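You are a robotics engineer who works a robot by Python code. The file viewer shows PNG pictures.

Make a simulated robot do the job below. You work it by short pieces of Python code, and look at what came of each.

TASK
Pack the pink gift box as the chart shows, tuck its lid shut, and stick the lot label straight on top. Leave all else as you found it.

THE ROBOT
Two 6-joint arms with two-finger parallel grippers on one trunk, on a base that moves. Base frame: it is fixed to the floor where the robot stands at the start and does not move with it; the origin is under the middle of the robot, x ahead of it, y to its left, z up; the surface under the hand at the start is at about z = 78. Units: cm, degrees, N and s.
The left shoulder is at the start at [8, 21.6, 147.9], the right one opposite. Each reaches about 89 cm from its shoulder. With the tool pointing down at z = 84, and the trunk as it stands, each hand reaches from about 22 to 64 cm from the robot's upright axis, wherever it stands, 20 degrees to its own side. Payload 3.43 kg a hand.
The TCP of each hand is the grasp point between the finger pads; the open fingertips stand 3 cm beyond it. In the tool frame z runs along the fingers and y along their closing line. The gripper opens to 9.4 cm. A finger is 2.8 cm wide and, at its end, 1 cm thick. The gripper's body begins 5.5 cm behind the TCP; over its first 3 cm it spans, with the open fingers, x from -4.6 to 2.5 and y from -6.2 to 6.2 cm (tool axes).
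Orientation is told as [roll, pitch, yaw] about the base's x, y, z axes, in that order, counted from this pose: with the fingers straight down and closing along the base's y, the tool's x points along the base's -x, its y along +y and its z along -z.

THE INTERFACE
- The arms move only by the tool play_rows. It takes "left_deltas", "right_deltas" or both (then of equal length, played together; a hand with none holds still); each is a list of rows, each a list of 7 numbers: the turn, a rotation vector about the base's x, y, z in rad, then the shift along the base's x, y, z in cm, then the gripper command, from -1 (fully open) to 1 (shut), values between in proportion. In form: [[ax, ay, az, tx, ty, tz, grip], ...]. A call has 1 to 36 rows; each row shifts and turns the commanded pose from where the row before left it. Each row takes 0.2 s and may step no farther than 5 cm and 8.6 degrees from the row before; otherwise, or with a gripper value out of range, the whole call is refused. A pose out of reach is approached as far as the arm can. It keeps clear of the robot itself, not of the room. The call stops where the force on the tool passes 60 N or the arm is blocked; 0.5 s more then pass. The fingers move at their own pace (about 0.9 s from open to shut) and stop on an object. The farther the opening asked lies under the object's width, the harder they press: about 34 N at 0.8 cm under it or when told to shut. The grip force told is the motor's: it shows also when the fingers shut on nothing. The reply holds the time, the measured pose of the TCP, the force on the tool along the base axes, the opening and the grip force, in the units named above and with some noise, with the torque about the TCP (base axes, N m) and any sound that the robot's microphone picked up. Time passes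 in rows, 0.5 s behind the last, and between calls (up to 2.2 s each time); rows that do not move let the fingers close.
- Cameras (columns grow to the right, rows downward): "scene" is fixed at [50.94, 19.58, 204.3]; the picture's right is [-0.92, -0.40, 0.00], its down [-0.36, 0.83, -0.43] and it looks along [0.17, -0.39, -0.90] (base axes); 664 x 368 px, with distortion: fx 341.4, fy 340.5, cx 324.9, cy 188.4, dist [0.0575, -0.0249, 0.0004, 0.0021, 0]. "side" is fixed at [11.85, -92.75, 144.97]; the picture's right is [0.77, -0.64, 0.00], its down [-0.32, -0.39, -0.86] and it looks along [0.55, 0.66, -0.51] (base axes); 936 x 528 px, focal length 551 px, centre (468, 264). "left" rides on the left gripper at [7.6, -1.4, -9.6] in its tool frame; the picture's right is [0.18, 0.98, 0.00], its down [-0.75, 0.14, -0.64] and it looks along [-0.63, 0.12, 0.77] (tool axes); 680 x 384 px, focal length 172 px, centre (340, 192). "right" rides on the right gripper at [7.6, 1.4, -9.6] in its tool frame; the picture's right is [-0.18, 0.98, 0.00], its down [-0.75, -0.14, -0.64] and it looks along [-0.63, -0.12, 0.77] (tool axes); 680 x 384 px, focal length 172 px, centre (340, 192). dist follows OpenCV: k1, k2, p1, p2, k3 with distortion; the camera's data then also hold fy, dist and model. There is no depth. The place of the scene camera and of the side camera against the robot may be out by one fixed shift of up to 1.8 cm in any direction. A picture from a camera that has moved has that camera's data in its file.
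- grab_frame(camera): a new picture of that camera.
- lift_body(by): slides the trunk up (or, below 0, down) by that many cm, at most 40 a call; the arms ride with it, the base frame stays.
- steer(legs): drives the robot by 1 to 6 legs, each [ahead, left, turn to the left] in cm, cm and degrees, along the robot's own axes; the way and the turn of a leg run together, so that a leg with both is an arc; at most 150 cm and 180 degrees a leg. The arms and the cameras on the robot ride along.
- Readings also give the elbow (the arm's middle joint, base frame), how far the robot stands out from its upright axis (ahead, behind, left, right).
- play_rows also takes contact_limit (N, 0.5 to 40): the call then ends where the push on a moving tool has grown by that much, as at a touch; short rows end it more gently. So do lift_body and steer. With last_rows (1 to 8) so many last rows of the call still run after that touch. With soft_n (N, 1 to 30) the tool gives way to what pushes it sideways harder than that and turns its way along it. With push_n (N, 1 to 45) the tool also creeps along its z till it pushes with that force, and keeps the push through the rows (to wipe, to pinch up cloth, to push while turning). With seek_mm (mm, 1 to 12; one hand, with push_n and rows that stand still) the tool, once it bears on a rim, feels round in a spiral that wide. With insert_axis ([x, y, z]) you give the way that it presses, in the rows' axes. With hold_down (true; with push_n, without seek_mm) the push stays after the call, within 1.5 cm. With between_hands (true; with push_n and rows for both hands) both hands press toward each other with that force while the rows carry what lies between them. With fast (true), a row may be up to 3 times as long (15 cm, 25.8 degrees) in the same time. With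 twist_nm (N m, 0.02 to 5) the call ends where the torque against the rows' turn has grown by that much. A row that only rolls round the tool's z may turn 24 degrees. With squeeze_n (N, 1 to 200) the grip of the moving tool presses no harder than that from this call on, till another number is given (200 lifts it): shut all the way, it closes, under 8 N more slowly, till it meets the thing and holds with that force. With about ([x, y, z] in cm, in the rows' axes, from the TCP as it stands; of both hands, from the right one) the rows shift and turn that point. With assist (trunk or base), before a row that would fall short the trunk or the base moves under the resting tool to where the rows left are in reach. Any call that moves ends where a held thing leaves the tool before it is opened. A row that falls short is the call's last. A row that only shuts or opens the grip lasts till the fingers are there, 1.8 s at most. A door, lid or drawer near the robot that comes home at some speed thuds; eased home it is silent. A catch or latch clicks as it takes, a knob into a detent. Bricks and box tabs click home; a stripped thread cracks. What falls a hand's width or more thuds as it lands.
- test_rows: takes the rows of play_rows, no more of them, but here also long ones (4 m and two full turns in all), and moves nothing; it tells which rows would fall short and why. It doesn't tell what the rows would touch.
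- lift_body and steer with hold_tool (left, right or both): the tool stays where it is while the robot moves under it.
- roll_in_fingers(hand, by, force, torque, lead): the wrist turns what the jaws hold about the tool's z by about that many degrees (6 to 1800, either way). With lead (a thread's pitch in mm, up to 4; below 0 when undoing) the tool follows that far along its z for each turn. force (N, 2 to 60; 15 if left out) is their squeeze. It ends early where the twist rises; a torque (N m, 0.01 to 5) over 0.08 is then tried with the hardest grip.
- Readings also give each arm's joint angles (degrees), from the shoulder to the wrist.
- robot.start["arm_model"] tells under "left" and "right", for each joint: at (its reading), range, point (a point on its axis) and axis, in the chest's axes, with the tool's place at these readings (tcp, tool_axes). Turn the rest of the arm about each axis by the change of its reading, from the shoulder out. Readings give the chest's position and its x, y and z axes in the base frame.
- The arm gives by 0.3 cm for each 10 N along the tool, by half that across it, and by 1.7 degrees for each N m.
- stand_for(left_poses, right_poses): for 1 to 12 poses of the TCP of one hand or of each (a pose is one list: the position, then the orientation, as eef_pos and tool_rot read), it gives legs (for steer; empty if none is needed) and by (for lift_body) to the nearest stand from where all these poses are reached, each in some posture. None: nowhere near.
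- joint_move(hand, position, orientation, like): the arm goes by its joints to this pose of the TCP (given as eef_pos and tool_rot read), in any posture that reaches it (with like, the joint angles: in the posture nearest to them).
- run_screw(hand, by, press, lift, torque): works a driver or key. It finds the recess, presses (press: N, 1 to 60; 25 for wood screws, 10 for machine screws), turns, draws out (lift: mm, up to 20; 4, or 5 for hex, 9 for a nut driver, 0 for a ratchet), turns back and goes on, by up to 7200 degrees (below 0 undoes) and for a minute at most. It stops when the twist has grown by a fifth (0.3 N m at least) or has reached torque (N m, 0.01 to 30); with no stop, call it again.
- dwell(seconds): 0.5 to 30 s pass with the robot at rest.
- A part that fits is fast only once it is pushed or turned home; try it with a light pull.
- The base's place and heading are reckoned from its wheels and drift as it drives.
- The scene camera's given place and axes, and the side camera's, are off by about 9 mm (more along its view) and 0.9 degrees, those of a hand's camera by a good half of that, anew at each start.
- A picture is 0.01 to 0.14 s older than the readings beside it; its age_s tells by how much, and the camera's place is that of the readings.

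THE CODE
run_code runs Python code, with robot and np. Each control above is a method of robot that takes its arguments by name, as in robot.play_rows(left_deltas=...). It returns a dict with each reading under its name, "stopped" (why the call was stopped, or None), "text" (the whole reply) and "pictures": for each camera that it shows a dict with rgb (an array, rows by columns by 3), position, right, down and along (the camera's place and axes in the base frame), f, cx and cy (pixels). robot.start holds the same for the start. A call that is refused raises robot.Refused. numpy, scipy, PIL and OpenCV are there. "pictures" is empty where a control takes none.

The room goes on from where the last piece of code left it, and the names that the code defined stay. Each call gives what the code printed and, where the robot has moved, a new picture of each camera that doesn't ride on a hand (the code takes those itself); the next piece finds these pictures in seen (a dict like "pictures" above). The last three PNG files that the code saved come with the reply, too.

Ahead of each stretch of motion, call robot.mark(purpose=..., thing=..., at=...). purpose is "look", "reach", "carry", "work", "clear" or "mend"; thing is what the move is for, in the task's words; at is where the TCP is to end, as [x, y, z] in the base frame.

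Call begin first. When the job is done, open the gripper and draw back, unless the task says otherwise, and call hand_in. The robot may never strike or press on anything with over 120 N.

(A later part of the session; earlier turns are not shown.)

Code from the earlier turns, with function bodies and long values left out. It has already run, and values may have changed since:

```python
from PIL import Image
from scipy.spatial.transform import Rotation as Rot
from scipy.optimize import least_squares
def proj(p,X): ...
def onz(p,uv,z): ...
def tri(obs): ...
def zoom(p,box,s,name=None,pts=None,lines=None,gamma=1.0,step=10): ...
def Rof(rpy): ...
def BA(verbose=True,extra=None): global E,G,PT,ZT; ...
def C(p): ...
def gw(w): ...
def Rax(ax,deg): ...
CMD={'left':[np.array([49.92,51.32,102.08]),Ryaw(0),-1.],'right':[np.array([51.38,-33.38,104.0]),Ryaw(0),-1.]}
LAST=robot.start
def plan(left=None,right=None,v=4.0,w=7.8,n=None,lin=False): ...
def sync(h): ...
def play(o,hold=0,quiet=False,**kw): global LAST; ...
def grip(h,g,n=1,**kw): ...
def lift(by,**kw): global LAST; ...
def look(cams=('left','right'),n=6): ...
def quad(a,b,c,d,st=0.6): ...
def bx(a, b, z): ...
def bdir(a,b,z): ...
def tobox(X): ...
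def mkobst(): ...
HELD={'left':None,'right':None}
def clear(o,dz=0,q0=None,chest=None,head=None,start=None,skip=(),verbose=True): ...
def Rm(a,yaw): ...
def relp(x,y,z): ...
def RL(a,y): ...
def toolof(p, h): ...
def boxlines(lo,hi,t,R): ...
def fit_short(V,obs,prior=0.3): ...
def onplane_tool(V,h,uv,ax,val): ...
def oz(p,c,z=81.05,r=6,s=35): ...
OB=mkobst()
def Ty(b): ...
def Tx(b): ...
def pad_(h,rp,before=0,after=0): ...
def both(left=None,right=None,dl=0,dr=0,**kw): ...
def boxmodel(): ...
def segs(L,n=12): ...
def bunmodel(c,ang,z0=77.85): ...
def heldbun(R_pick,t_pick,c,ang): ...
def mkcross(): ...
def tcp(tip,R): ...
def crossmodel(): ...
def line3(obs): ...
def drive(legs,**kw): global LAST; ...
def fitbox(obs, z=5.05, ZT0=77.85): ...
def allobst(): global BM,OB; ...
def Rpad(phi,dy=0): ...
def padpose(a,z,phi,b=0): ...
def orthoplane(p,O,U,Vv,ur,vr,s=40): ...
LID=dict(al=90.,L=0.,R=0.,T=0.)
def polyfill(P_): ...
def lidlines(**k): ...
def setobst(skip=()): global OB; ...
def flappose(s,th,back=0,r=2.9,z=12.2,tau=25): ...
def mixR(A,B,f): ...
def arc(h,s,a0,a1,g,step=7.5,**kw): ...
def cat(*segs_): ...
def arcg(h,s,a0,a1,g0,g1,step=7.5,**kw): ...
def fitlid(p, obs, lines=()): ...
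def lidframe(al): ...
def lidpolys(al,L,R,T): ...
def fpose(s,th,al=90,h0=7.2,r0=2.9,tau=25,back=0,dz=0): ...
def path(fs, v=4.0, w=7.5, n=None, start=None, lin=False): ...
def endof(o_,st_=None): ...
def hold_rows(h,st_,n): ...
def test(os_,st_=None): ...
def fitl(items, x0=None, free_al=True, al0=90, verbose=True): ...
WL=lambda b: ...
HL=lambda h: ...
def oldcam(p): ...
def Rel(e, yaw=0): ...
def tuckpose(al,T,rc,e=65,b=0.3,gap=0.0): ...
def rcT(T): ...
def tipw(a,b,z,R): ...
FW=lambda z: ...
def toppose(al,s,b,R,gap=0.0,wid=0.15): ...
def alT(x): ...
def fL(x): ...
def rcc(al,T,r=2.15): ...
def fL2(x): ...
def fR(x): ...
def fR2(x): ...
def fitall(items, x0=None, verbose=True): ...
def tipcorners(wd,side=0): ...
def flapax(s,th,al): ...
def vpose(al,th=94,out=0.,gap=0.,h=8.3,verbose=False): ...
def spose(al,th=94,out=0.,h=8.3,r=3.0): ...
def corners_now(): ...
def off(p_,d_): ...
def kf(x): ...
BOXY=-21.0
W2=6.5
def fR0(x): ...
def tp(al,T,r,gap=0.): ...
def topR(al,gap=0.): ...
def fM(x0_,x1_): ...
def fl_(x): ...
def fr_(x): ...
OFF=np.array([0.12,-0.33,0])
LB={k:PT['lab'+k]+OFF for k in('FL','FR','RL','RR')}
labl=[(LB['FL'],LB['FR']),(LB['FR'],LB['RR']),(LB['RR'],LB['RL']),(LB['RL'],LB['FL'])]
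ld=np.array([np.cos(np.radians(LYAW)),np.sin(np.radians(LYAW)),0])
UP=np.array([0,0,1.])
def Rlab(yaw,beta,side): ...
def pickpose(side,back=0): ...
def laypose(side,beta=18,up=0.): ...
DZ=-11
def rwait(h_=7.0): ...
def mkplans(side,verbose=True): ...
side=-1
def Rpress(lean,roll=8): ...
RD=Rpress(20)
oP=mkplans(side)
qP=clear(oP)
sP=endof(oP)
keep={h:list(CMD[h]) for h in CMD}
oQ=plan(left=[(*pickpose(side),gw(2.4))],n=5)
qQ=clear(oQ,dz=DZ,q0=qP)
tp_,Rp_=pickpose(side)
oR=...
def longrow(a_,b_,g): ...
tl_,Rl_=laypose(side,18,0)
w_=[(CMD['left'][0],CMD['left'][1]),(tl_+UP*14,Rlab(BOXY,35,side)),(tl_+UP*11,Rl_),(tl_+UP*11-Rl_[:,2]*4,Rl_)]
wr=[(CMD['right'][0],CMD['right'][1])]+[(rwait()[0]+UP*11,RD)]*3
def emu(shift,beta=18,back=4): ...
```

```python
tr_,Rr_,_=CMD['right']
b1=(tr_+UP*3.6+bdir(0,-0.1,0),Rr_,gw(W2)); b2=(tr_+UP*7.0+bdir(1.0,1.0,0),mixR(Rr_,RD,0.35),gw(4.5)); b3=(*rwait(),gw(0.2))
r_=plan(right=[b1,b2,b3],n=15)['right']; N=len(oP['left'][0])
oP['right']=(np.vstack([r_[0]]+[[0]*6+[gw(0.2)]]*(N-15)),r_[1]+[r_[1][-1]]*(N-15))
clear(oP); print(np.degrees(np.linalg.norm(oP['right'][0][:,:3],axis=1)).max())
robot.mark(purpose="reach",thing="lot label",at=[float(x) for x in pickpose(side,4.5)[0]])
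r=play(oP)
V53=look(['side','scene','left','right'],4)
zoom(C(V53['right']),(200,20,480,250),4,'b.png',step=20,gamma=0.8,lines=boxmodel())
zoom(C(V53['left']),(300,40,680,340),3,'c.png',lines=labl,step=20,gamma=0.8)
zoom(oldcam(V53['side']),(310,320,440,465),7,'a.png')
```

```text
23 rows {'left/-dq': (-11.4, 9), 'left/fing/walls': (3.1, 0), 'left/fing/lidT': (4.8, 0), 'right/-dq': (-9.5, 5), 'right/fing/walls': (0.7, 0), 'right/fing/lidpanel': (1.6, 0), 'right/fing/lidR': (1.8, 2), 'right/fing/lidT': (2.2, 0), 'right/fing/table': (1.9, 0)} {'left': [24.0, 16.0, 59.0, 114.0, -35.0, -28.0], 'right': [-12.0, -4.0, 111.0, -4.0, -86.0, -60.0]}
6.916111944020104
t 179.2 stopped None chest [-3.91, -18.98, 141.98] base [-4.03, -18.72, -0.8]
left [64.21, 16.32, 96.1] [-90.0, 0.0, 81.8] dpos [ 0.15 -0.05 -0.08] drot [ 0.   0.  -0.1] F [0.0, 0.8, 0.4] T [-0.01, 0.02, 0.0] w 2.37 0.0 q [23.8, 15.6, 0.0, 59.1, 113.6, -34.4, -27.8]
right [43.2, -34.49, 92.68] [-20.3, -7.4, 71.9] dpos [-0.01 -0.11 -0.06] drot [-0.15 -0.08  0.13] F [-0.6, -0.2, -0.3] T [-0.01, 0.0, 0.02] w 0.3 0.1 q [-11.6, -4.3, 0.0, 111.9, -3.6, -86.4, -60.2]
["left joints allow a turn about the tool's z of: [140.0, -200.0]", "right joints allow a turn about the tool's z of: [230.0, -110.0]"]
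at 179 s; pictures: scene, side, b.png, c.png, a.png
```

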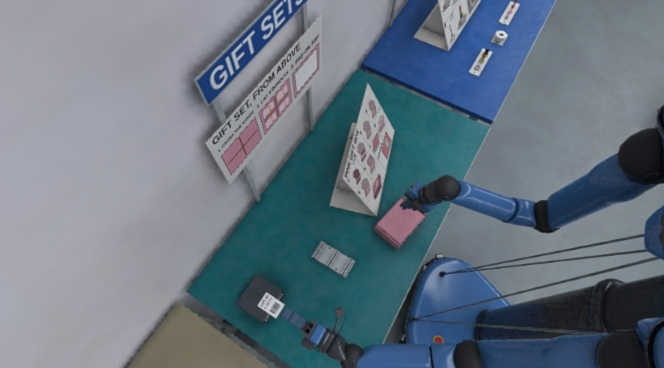

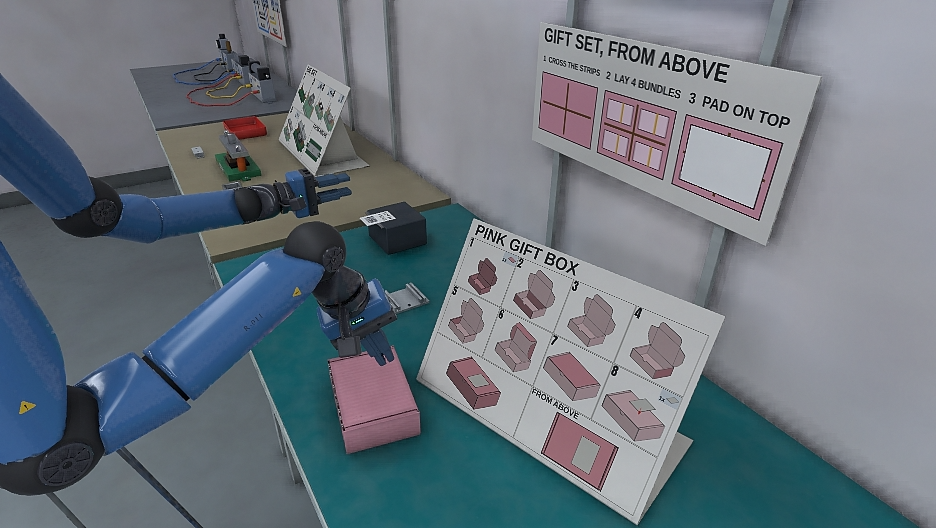

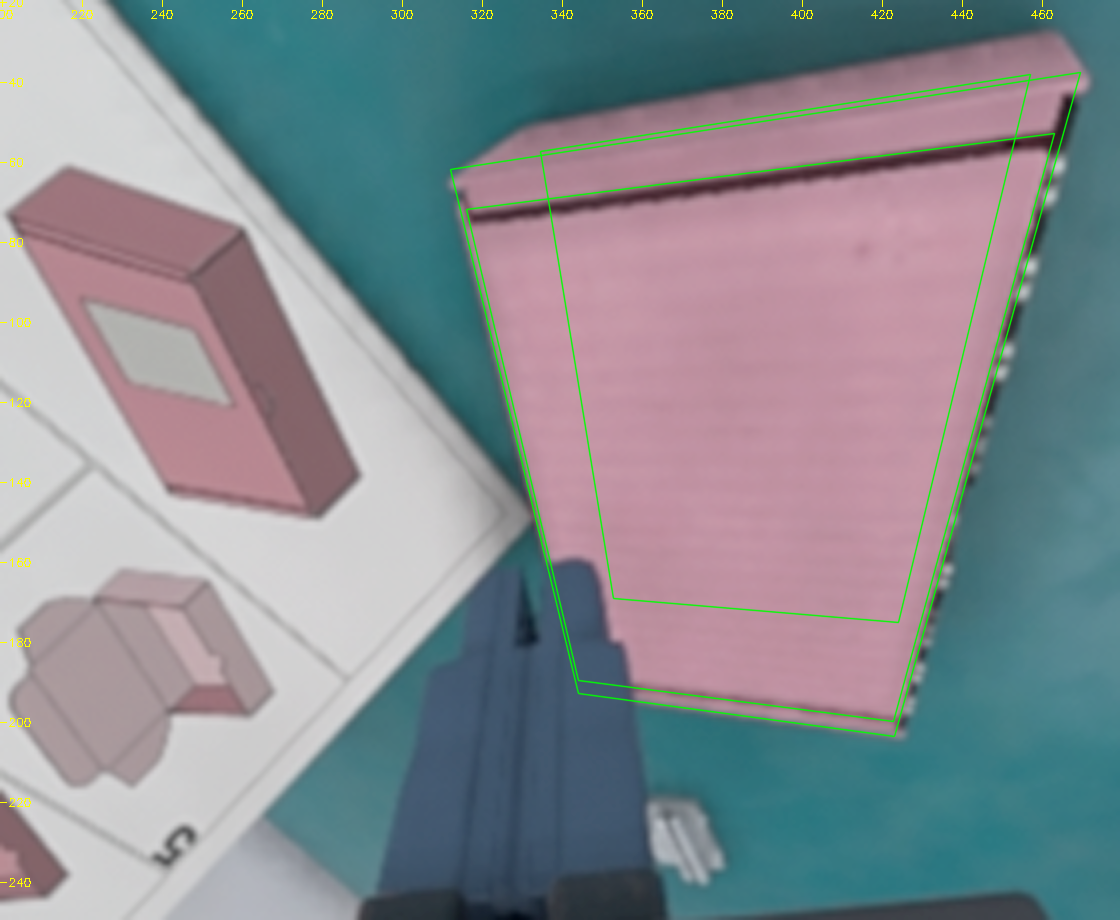

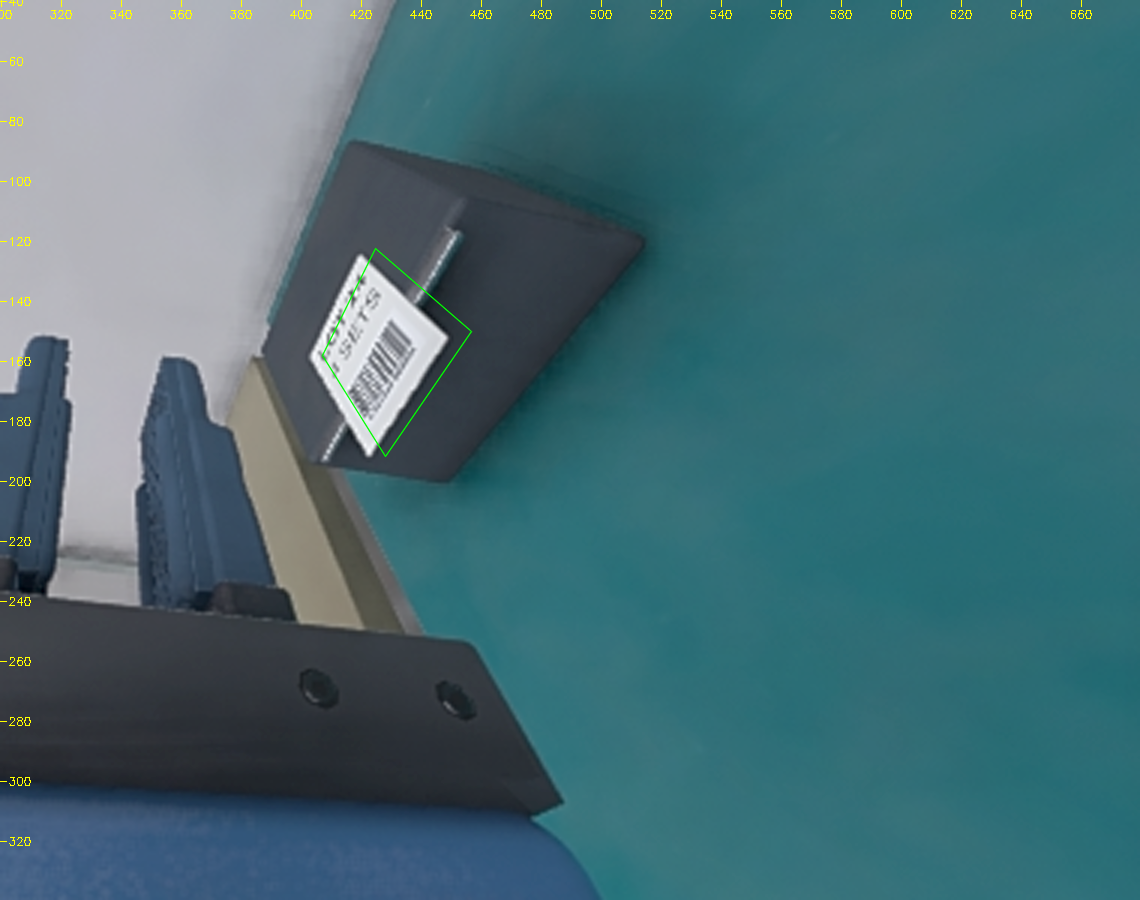

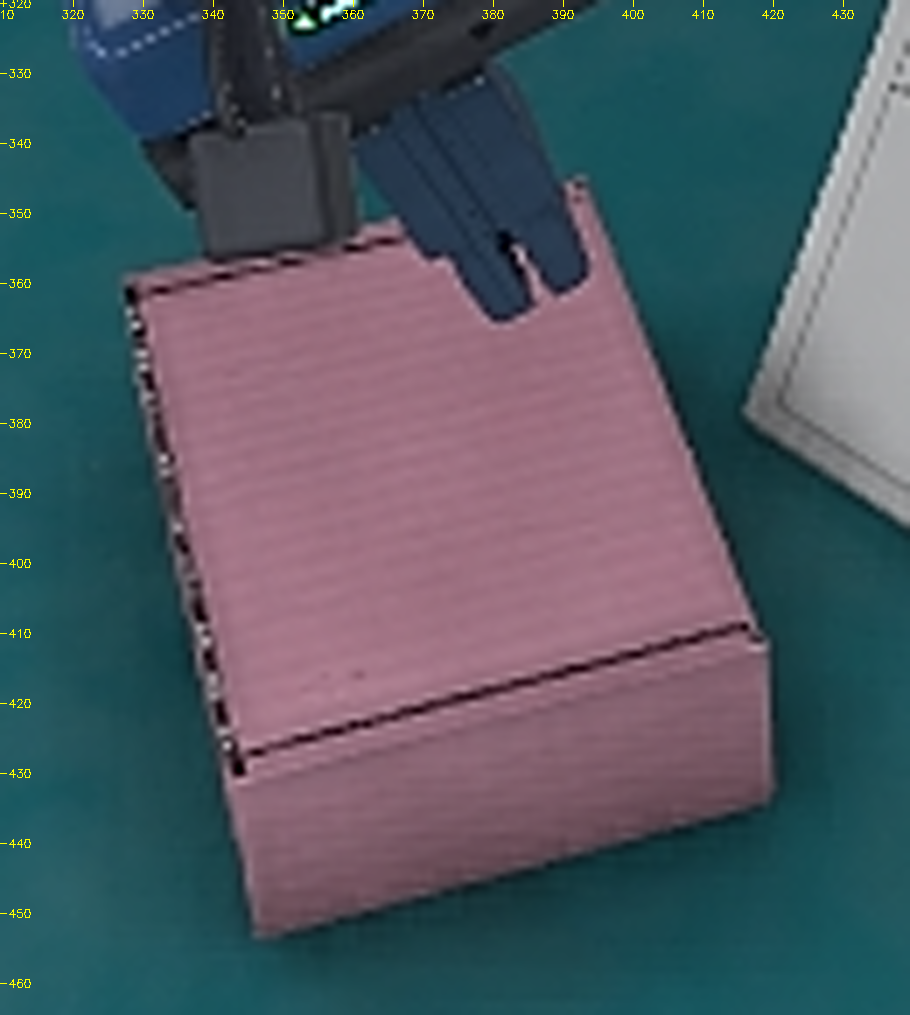

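```python
pL1=C(V53['left'])
zoom(pL1,(395,110,470,200),11,'a.png',step=10)
LOBS=[(pL1,(-1,-1),(449.3,152)),(pL1,(-1,1),(422.7,192.2)),(pL1,(1,1),(402.5,158.5)),(pL1,(1,-1),(419.8,124))]
def fitlab(obs,fixz=None,x0=None,dims=(7.6,5.1)):
    def f(x):
        d=np.array([np.cos(np.radians(x[3])),np.sin(np.radians(x[3])),0]); w_=np.array([-d[1],d[0],0])
        r_=[proj(p,np.array([x[0],x[1],x[2] if fixz is None else fixz])+d*dims[0]/2*sa+w_*dims[1]/2*sb)-uv for p,(sa,sb),uv in obs]
        return np.concatenate(r_)
    s=least_squares(f,[73.6,15,85.2,-8] if x0 is None else x0); print(s.x,s.fun.round(1)); return s.x
print(np.mean(list(LB.values()),0))
fitlab(LOBS); fitlab(LOBS,85.2); fitlab(LOBS,85.5)
print('dispenser base corners',onz(pL1,(515,119.5),77.85),onz(pL1,(449,200),77.85),PT['dFRb']+OFF,PT['dFLb']+OFF)
```

```text
[73.66 15.   85.2 ]
[73.76 15.26 85.7  -8.37] [-0.2 -0.2 -0.3  0.2  0.6  0.2  0.1 -0.1]
[74.48 15.45 85.2  -8.53] [-0.8  0.2  0.2 -1.   1.6  0.1  0.7  1. ]
[74.05 15.34 85.21 -8.43] [-0.4 -0.1 -0.1 -0.3  1.   0.2  0.3  0.3]
dispenser base corners [73.16  9.58 77.85] [74.89 21.29 77.85] [72.46  9.22 77.78] [74.06 20.94 77.87]
at 179 s; pictures: a.png
```

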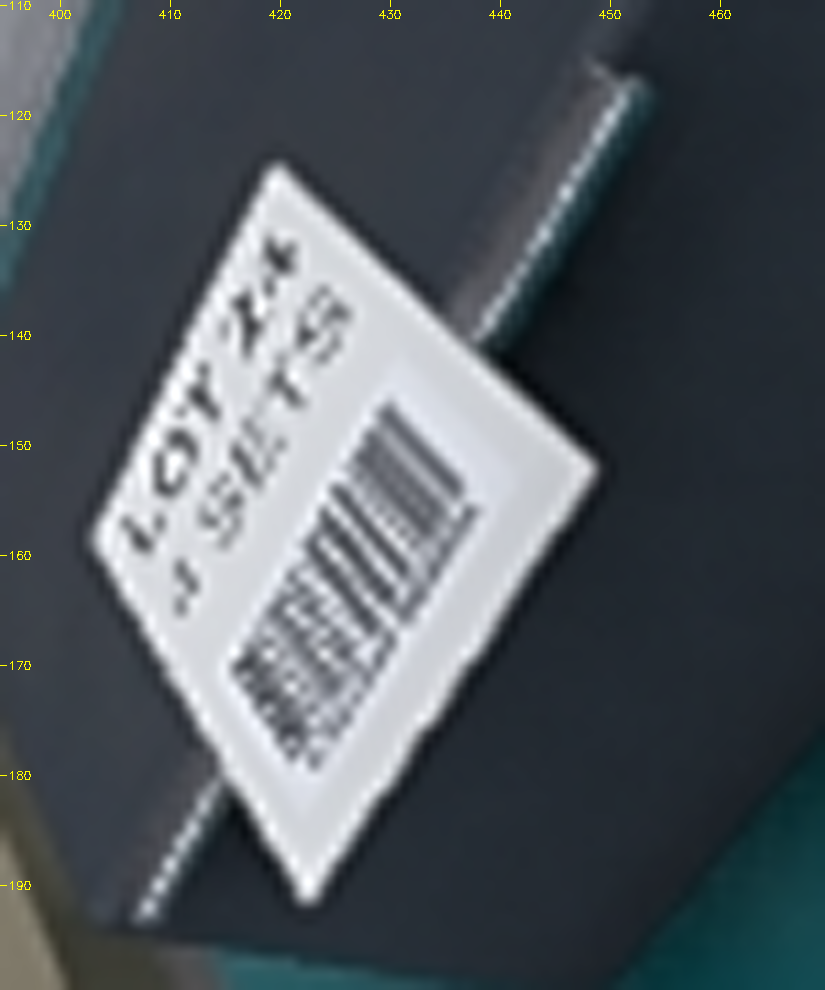

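```python
r=lift(-11,hold_tool='right')
V54=look(['side','scene','left','right'],4)
pL2=C(V54['left'])
def labcorners(x,dims=(7.6,5.1)):
    d=np.array([np.cos(np.radians(x[3])),np.sin(np.radians(x[3])),0]); w_=np.array([-d[1],d[0],0])
    c=[np.array(x[:3])+d*dims[0]/2*sa+w_*dims[1]/2*sb for sa,sb in((-1,-1),(-1,1),(1,1),(1,-1))]; return [(c[i],c[(i+1)%4]) for i in range(4)]
zoom(pL2,(290,60,450,220),6,'a.png',step=10,gamma=0.7)
zoom(pL2,(290,60,450,220),6,'b.png',step=10,gamma=0.7,lines=labcorners([74.45,15.42,85.2,-8.5]))
zoom(oldcam(V54['side']),(290,180,440,270),7,'c.png')
```

```text
t 181.6 stopped None chest [-3.93, -18.94, 131.25] base [-4.03, -18.72, -0.8]
left [64.07, 16.36, 85.18] [-90.0, 0.1, 81.9] dpos [ 0.01 -0.01  0.  ] drot [-0.1   0.01 -0.  ] F [-0.8, 0.6, -0.1] T [0.02, 0.0, 0.01] w 2.37 0.1 q [23.8, 15.8, 0.0, 58.5, 114.2, -34.5, -28.5]
right [43.22, -34.48, 92.72] [-20.3, -7.4, 71.9] dpos [ 0.01 -0.1  -0.02] drot [-0.15 -0.08  0.13] F [0.1, 0.6, 0.2] T [-0.03, -0.01, -0.03] w 0.3 0.0 q [-11.6, 2.2, 0.0, 125.6, -3.8, -106.4, -61.5]
at 182 s; pictures: scene, side, a.png, b.png, c.png
```

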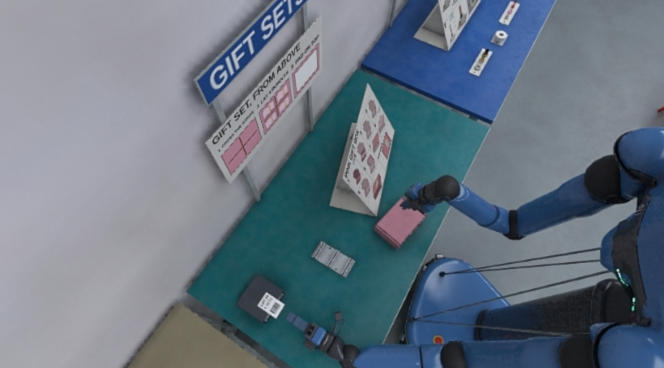

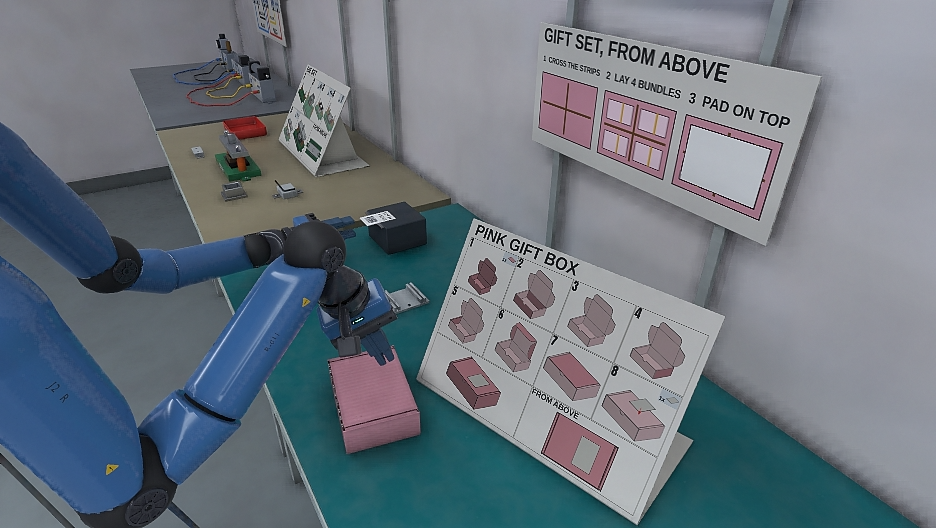

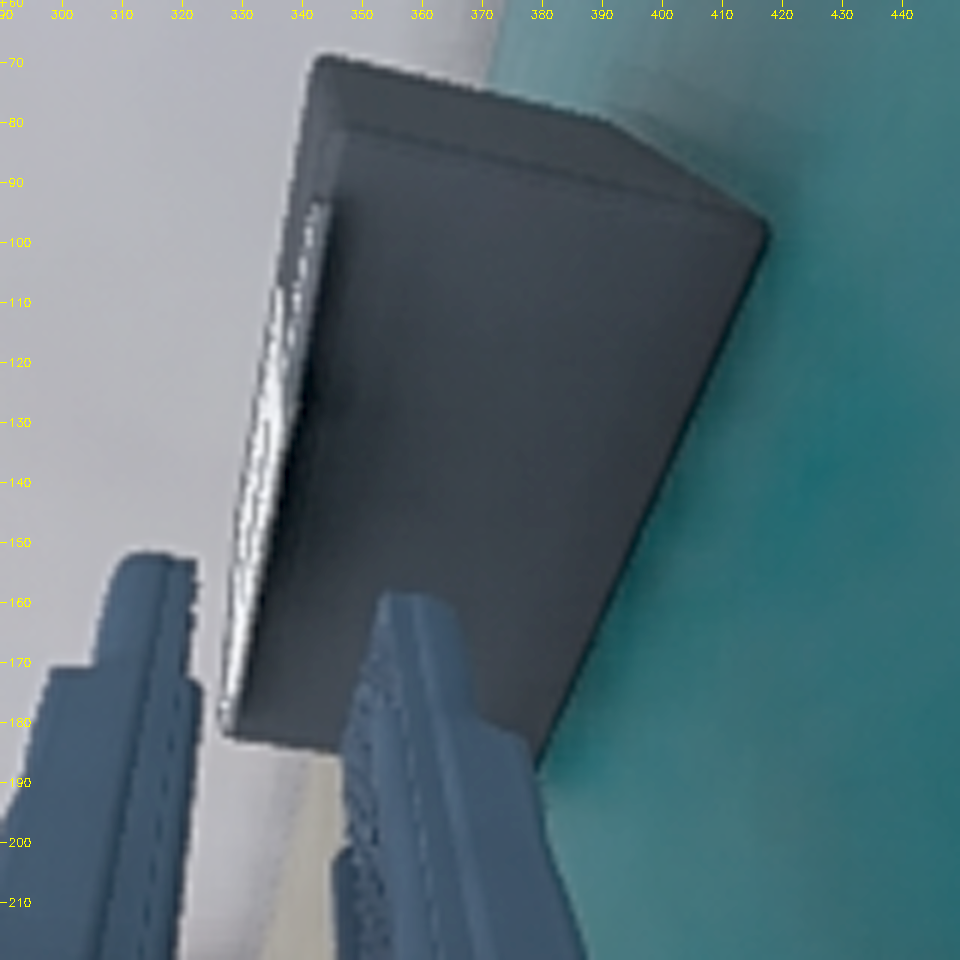

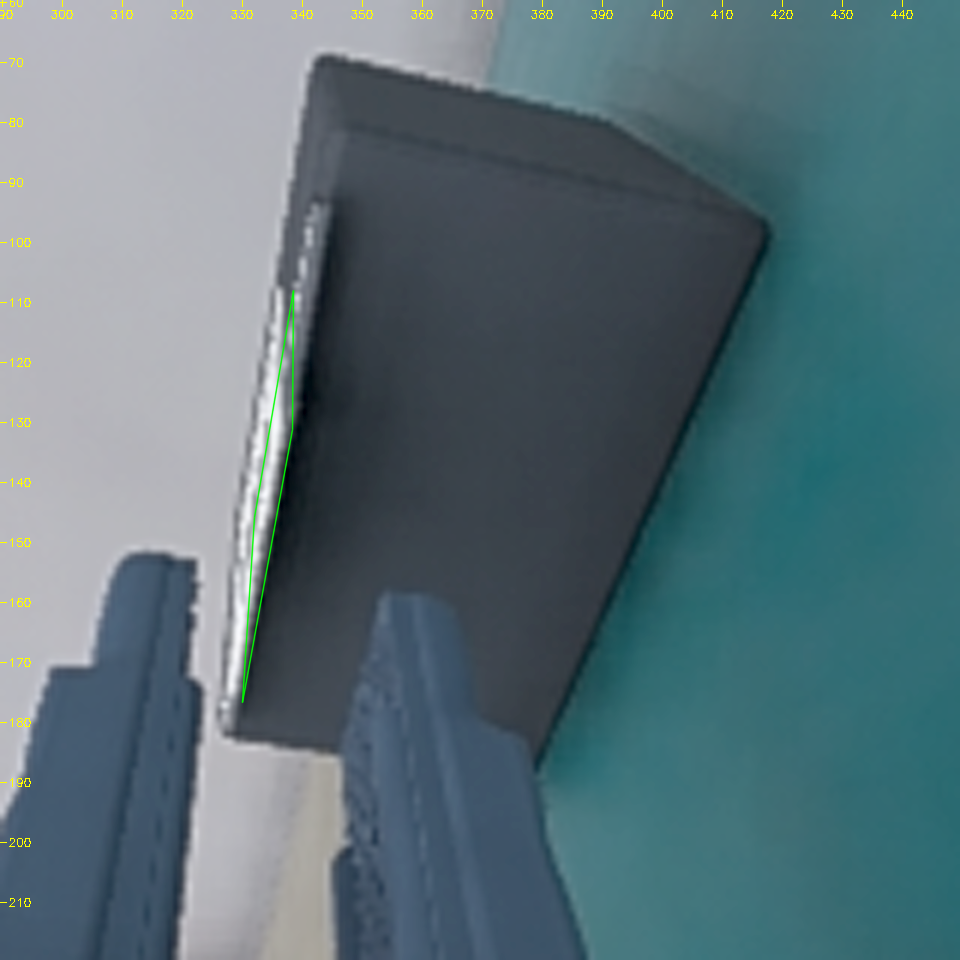

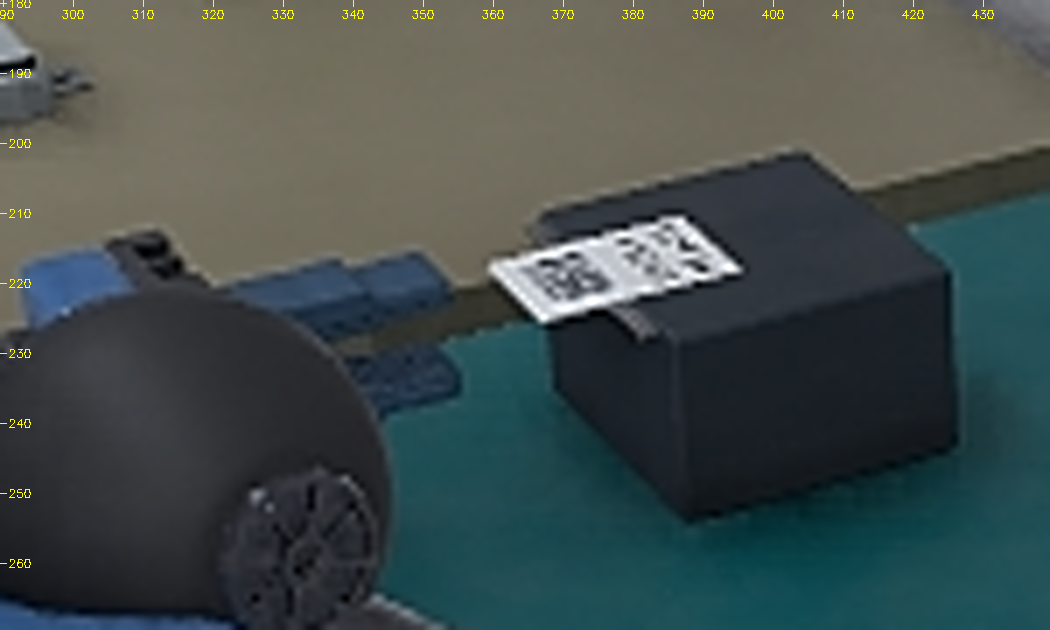

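```python
zoom(pL2,(318,98,358,188),11,'a.png',step=10,gamma=1.0)
LOBS2=LOBS+[(pL2,(1,-1),(336.3,107.5)),(pL2,(-1,-1),(337.2,130.5)),(pL2,(-1,1),(328.6,177)),(pL2,(1,1),(329.5,145))]
xl=fitlab(LOBS2)
try:
    print(tri([pL1,pL2],[(515,119.5),(418,97.5)]),tri([pL1,pL2],[(456,105.5),(347.5,81)]),tri([pL1,pL2],[(453.5,116),(344.5,93)]))
except Exception as e: print(e)
# the same fingertips as seen by the fixed cameras, against the readings
t_=np.array(LAST['left_eef_pos']); R_=Rof(LAST['left_tool_rot'])
tips=[t_+R_@[sx*1.4,y,3] for sx in(-1,1) for y in(-2.25,-1.25,1.25,2.25)]
a_=zoom(oldcam(V54['side']),(325,200,400,250),10,pts=tips,lines=labcorners(xl)); b_=zoom(oldcam(V54['scene']),(250,285,325,335),10,pts=tips,lines=labcorners(xl))
Image.fromarray(np.vstack([a_,b_])).save('b.png')
```

```text
[74.17 15.36 85.42 -8.43] [-0.5 -0.2  0.  -0.6  1.2  0.1  0.4  0.4  0.5 -0.2 -1.1  0.1 -0.6 -0.1  1.   0.7]
tri() takes 1 positional argument but 2 were given
at 182 s; pictures: a.png, b.png
```

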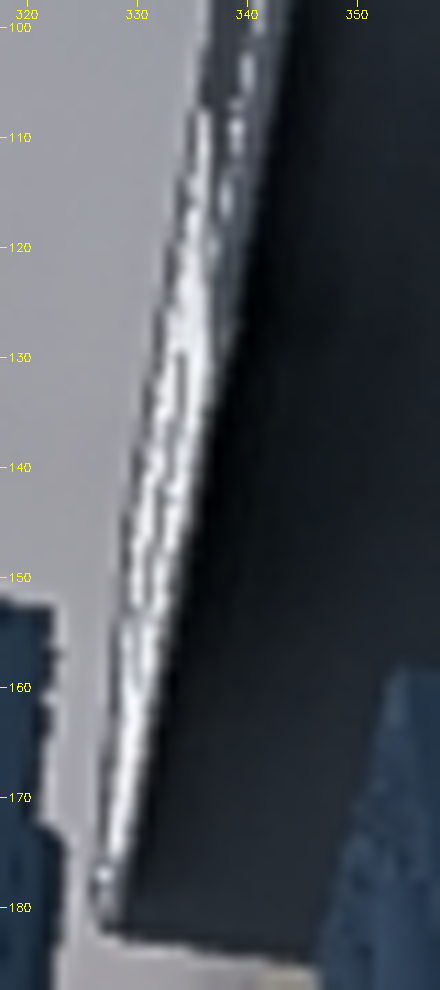

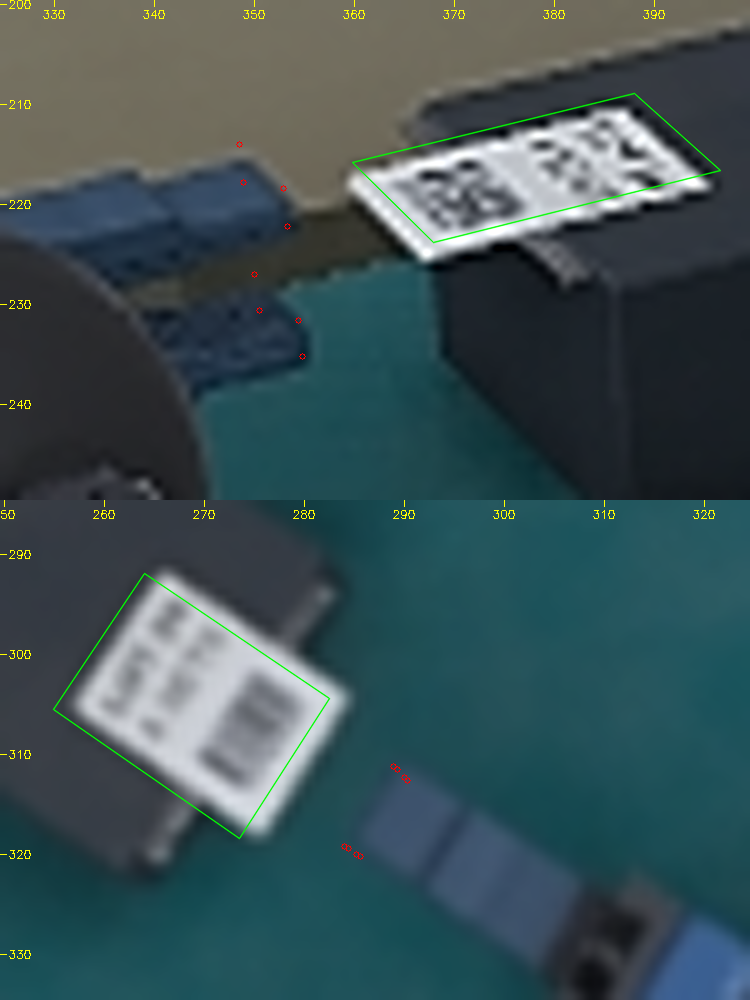

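```python
LYAW=-8.4; ld=np.array([np.cos(np.radians(LYAW)),np.sin(np.radians(LYAW)),0]); LF=np.array([74.1,15.35,85.47])-3.8*ld
tp_,Rp_=pickpose(side)
oQ=plan(left=[(tp_-ld*2.2,Rp_,gw(2.0)),(tp_,Rp_,gw(1.3))],v=1.3)
robot.mark(purpose="reach",thing="lot label",at=[float(x) for x in tp_])
r=play(oQ)
r=grip('left',1.0,n=2,squeeze_n=200)
V55=look(['side','scene','left'],4)
zoom(C(V55['left']),(290,80,400,220),7,'a.png',step=10,gamma=0.8)
a_=zoom(V55['side'],(335,195,430,260),10); b_=zoom(V55['scene'],(230,270,325,335),10)
Image.fromarray(np.vstack([a_,b_])).save('b.png')
```

```text
t 183.4 stopped None chest [-3.9, -18.95, 131.25] base [-4.03, -18.72, -0.8]
left [68.99, 16.07, 85.35] [-90.2, 0.1, 81.8] dpos [ 0.03 -0.04 -0.12] drot [-0.13 -0.18  0.2 ] F [-0.1, -0.6, -0.6] T [-0.02, 0.01, -0.01] w 1.37 0.1 q [21.2, 25.8, 0.0, 43.1, 123.6, -35.1, -38.9]
["left joints allow a turn about the tool's z of: [130.0, -210.0]"]
t 184.2 stopped None chest [-3.95, -18.96, 131.25] base [-4.03, -18.72, -0.8]
left [69.03, 16.15, 85.51] [-90.3, 0.1, 81.8] dpos [0.07 0.04 0.04] drot [-0.14 -0.28  0.2 ] F [0.0, 0.6, 1.7] T [0.01, -0.1, 0.24] w 0.03 34.2 q [21.2, 25.8, 0.0, 43.3, 123.5, -35.2, -38.8]
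["left joints allow a turn about the tool's z of: [130.0, -210.0]"]
at 184 s; pictures: scene, side, a.png, b.png
```

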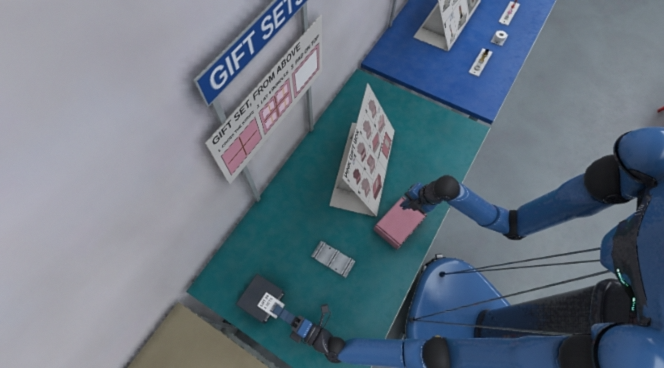

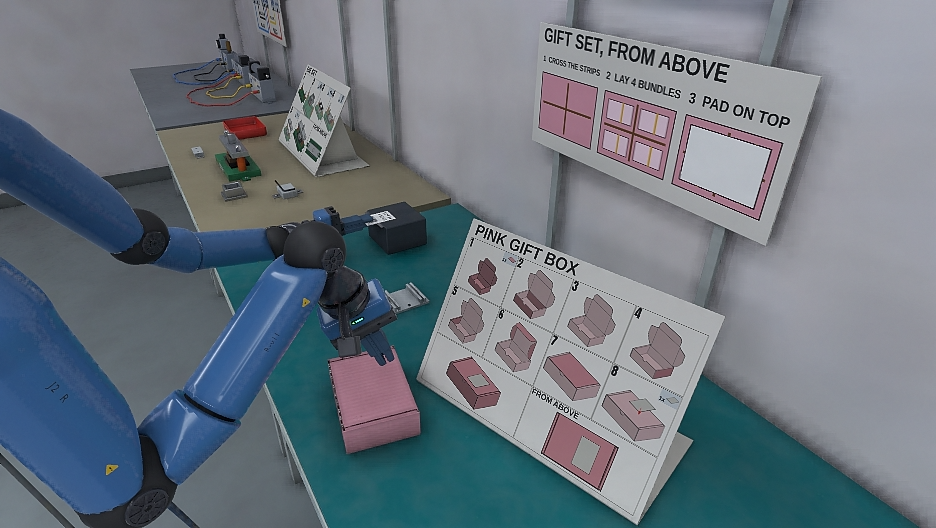

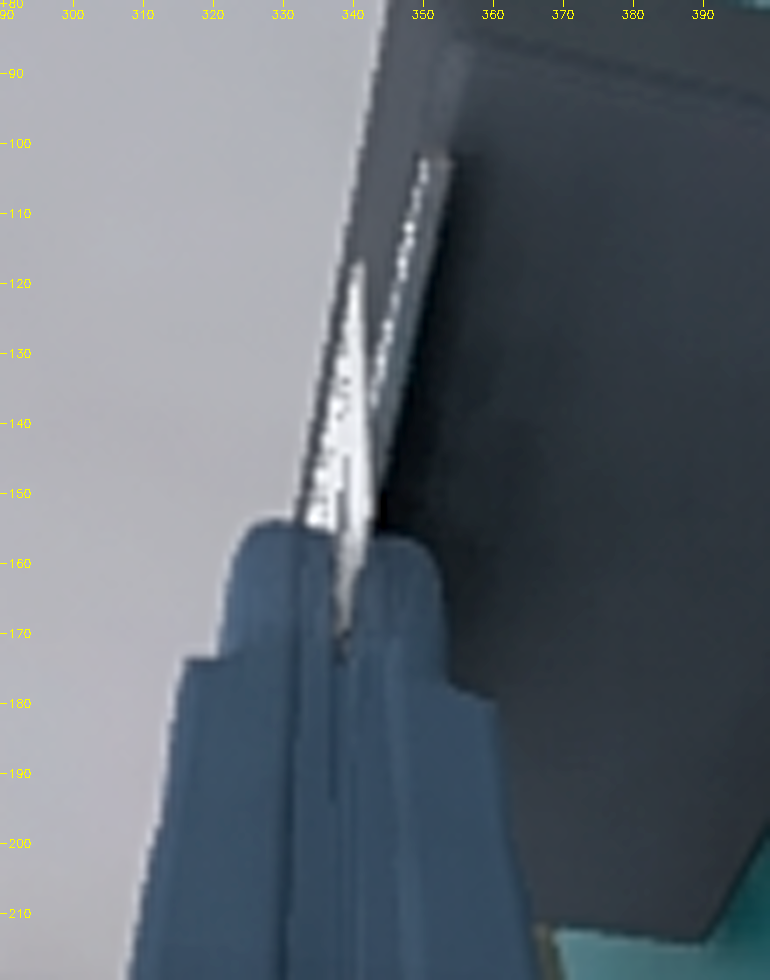

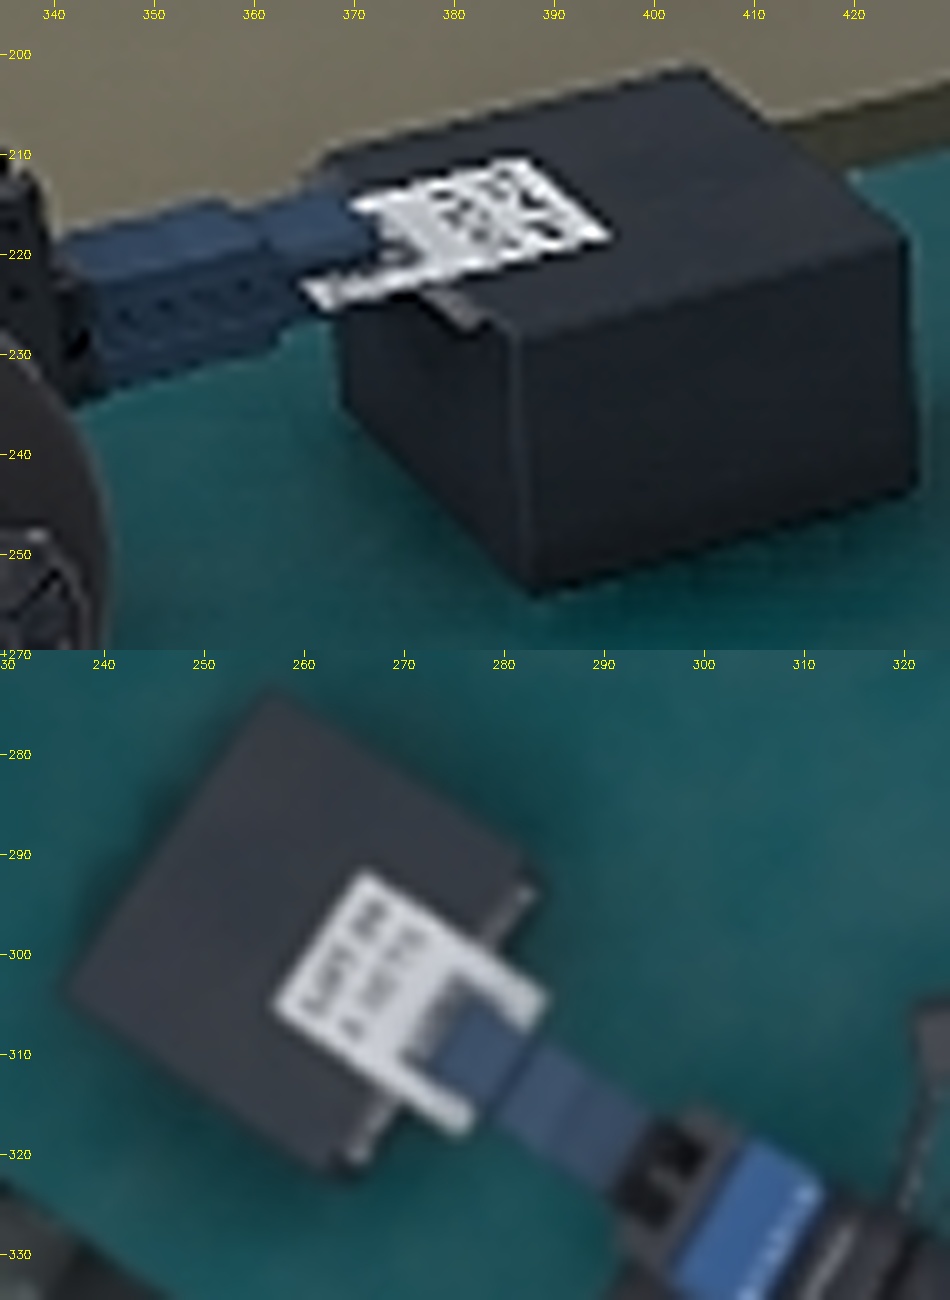

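```python
tl,Rl,gl=CMD['left']
oR=plan(left=[(tl-ld*1.5+UP*0.25,Rl,1.0),(tl-ld*5.5+UP*1.8,Rl,1.0)],v=1.2)
robot.mark(purpose="carry",thing="lot label",at=[float(x) for x in laypose(side)[0]])
r=play(oR,contact_limit=15)
V56=look(['side','scene','left'],4)
zoom(C(V56['left']),(290,80,400,220),7,'a.png',step=10,gamma=0.8)
a_=zoom(V56['side'],(315,195,410,260),10); b_=zoom(V56['scene'],(240,275,335,340),10)
Image.fromarray(np.vstack([a_,b_])).save('b.png')
```

```text
t 187.3 stopped None chest [-3.91, -18.94, 131.25] base [-4.03, -18.72, -0.8]
left [63.84, 16.89, 87.29] [-90.1, 0.0, 81.7] dpos [ 0.33 -0.02  0.02] drot [-0.01 -0.1   0.1 ] F [-0.3, -0.4, -0.8] T [-0.07, 0.0, 0.0] w 0.03 33.8 q [24.7, 13.9, 0.0, 65.0, 107.2, -33.8, -20.2]
["left joints allow a turn about the tool's z of: [150.0, -190.0]"]
at 187 s; pictures: scene, side, a.png, b.png
```

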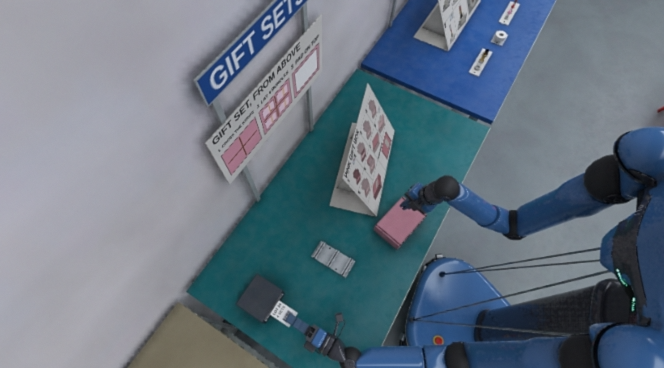

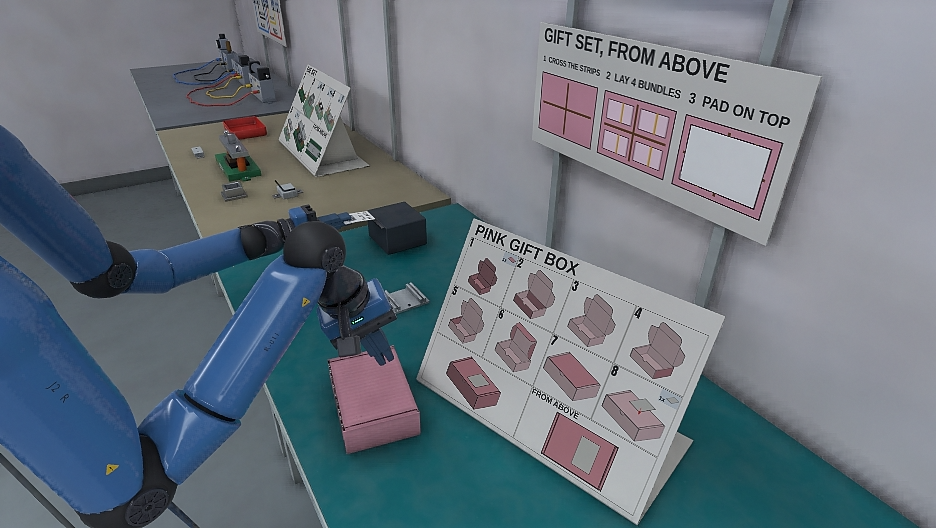

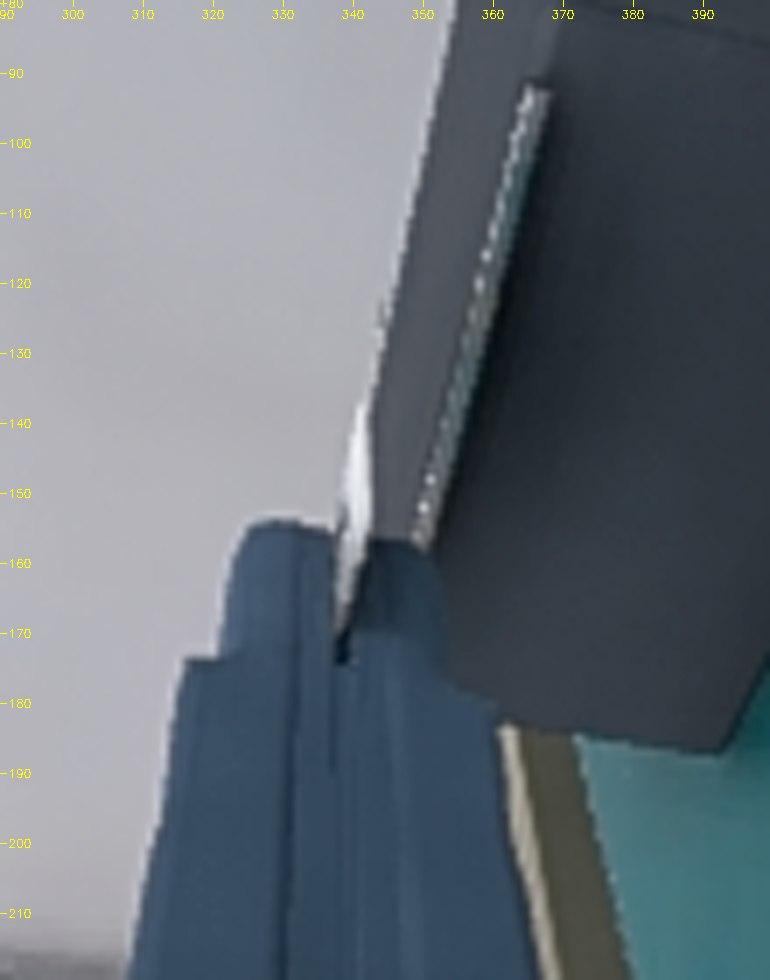

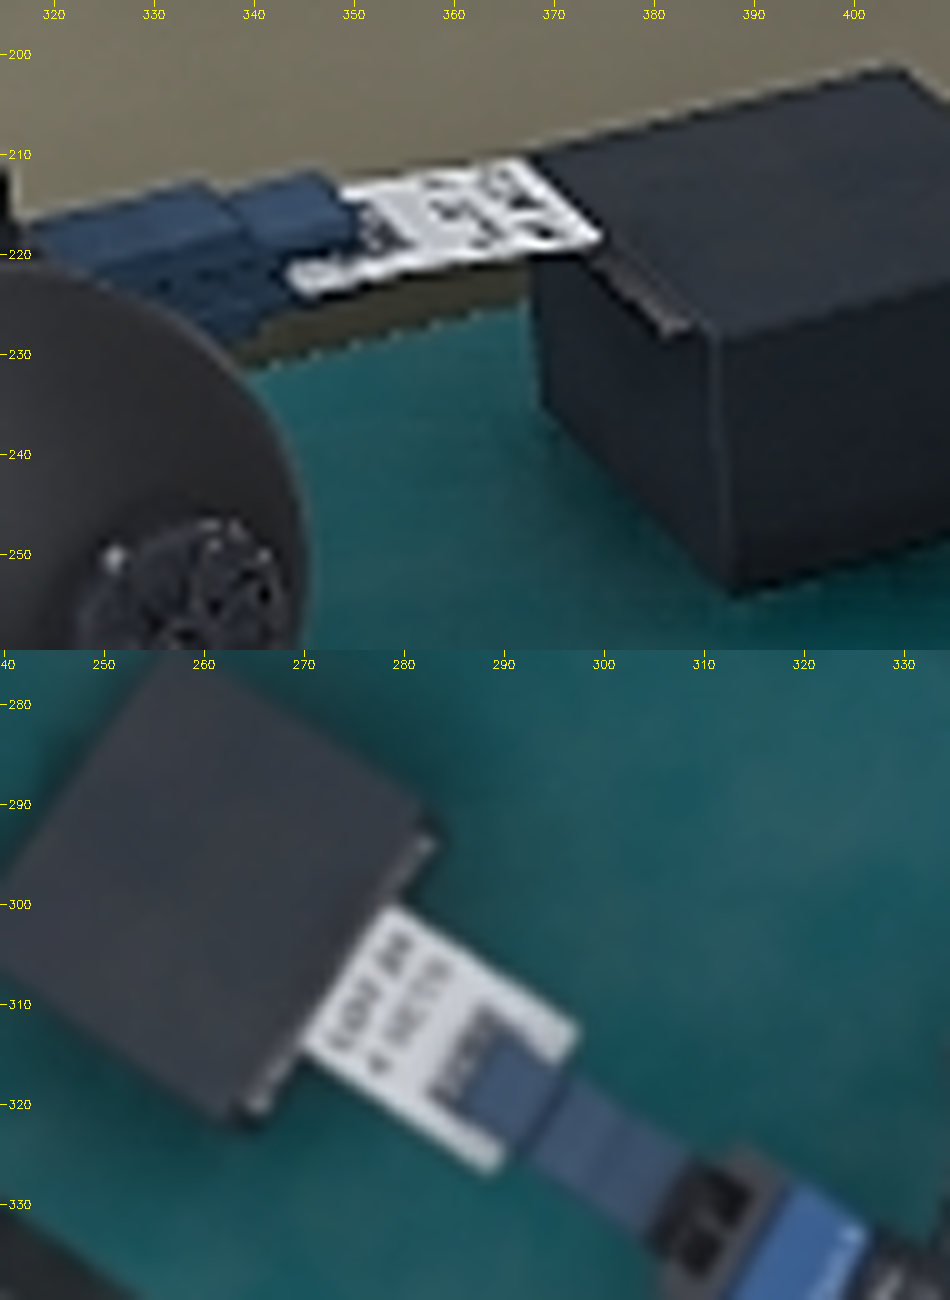

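```python
HELD['left']=np.array([[x,0.6*max(0,(z-3)/6)**2,z] for x in np.linspace(-2.55,2.55,11) for z in np.linspace(1.4,9,16)])
r=drive([[-5,-6,0]],hold_tool='right')
V57=look(['side','scene','right'],4)
zoom(C(V57['right']),(290,15,490,215),5,'a.png',step=10,gamma=0.8,lines=boxmodel())
```

```text
t 189.6 stopped None chest [-8.89, -24.9, 131.3] base [-9.01, -24.79, -0.8]
left [58.88, 10.84, 87.32] [-90.1, 0.1, 81.7] dpos [ 0.35 -0.    0.05] drot [-0.11 -0.08  0.1 ] F [0.1, 1.5, 0.4] T [0.01, 0.01, -0.03] w 0.03 33.9 q [24.7, 13.9, 0.0, 65.0, 107.3, -33.8, -20.3]
right [43.27, -34.49, 92.67] [-20.4, -7.3, 71.9] dpos [ 0.06 -0.11 -0.07] drot [-0.27 -0.14  0.12] F [-0.1, -0.5, 1.1] T [0.01, -0.01, -0.03] w 0.3 0.1 q [-18.8, 11.3, 0.0, 113.9, -6.4, -104.3, -55.2]
at 190 s; pictures: scene, side, a.png
```

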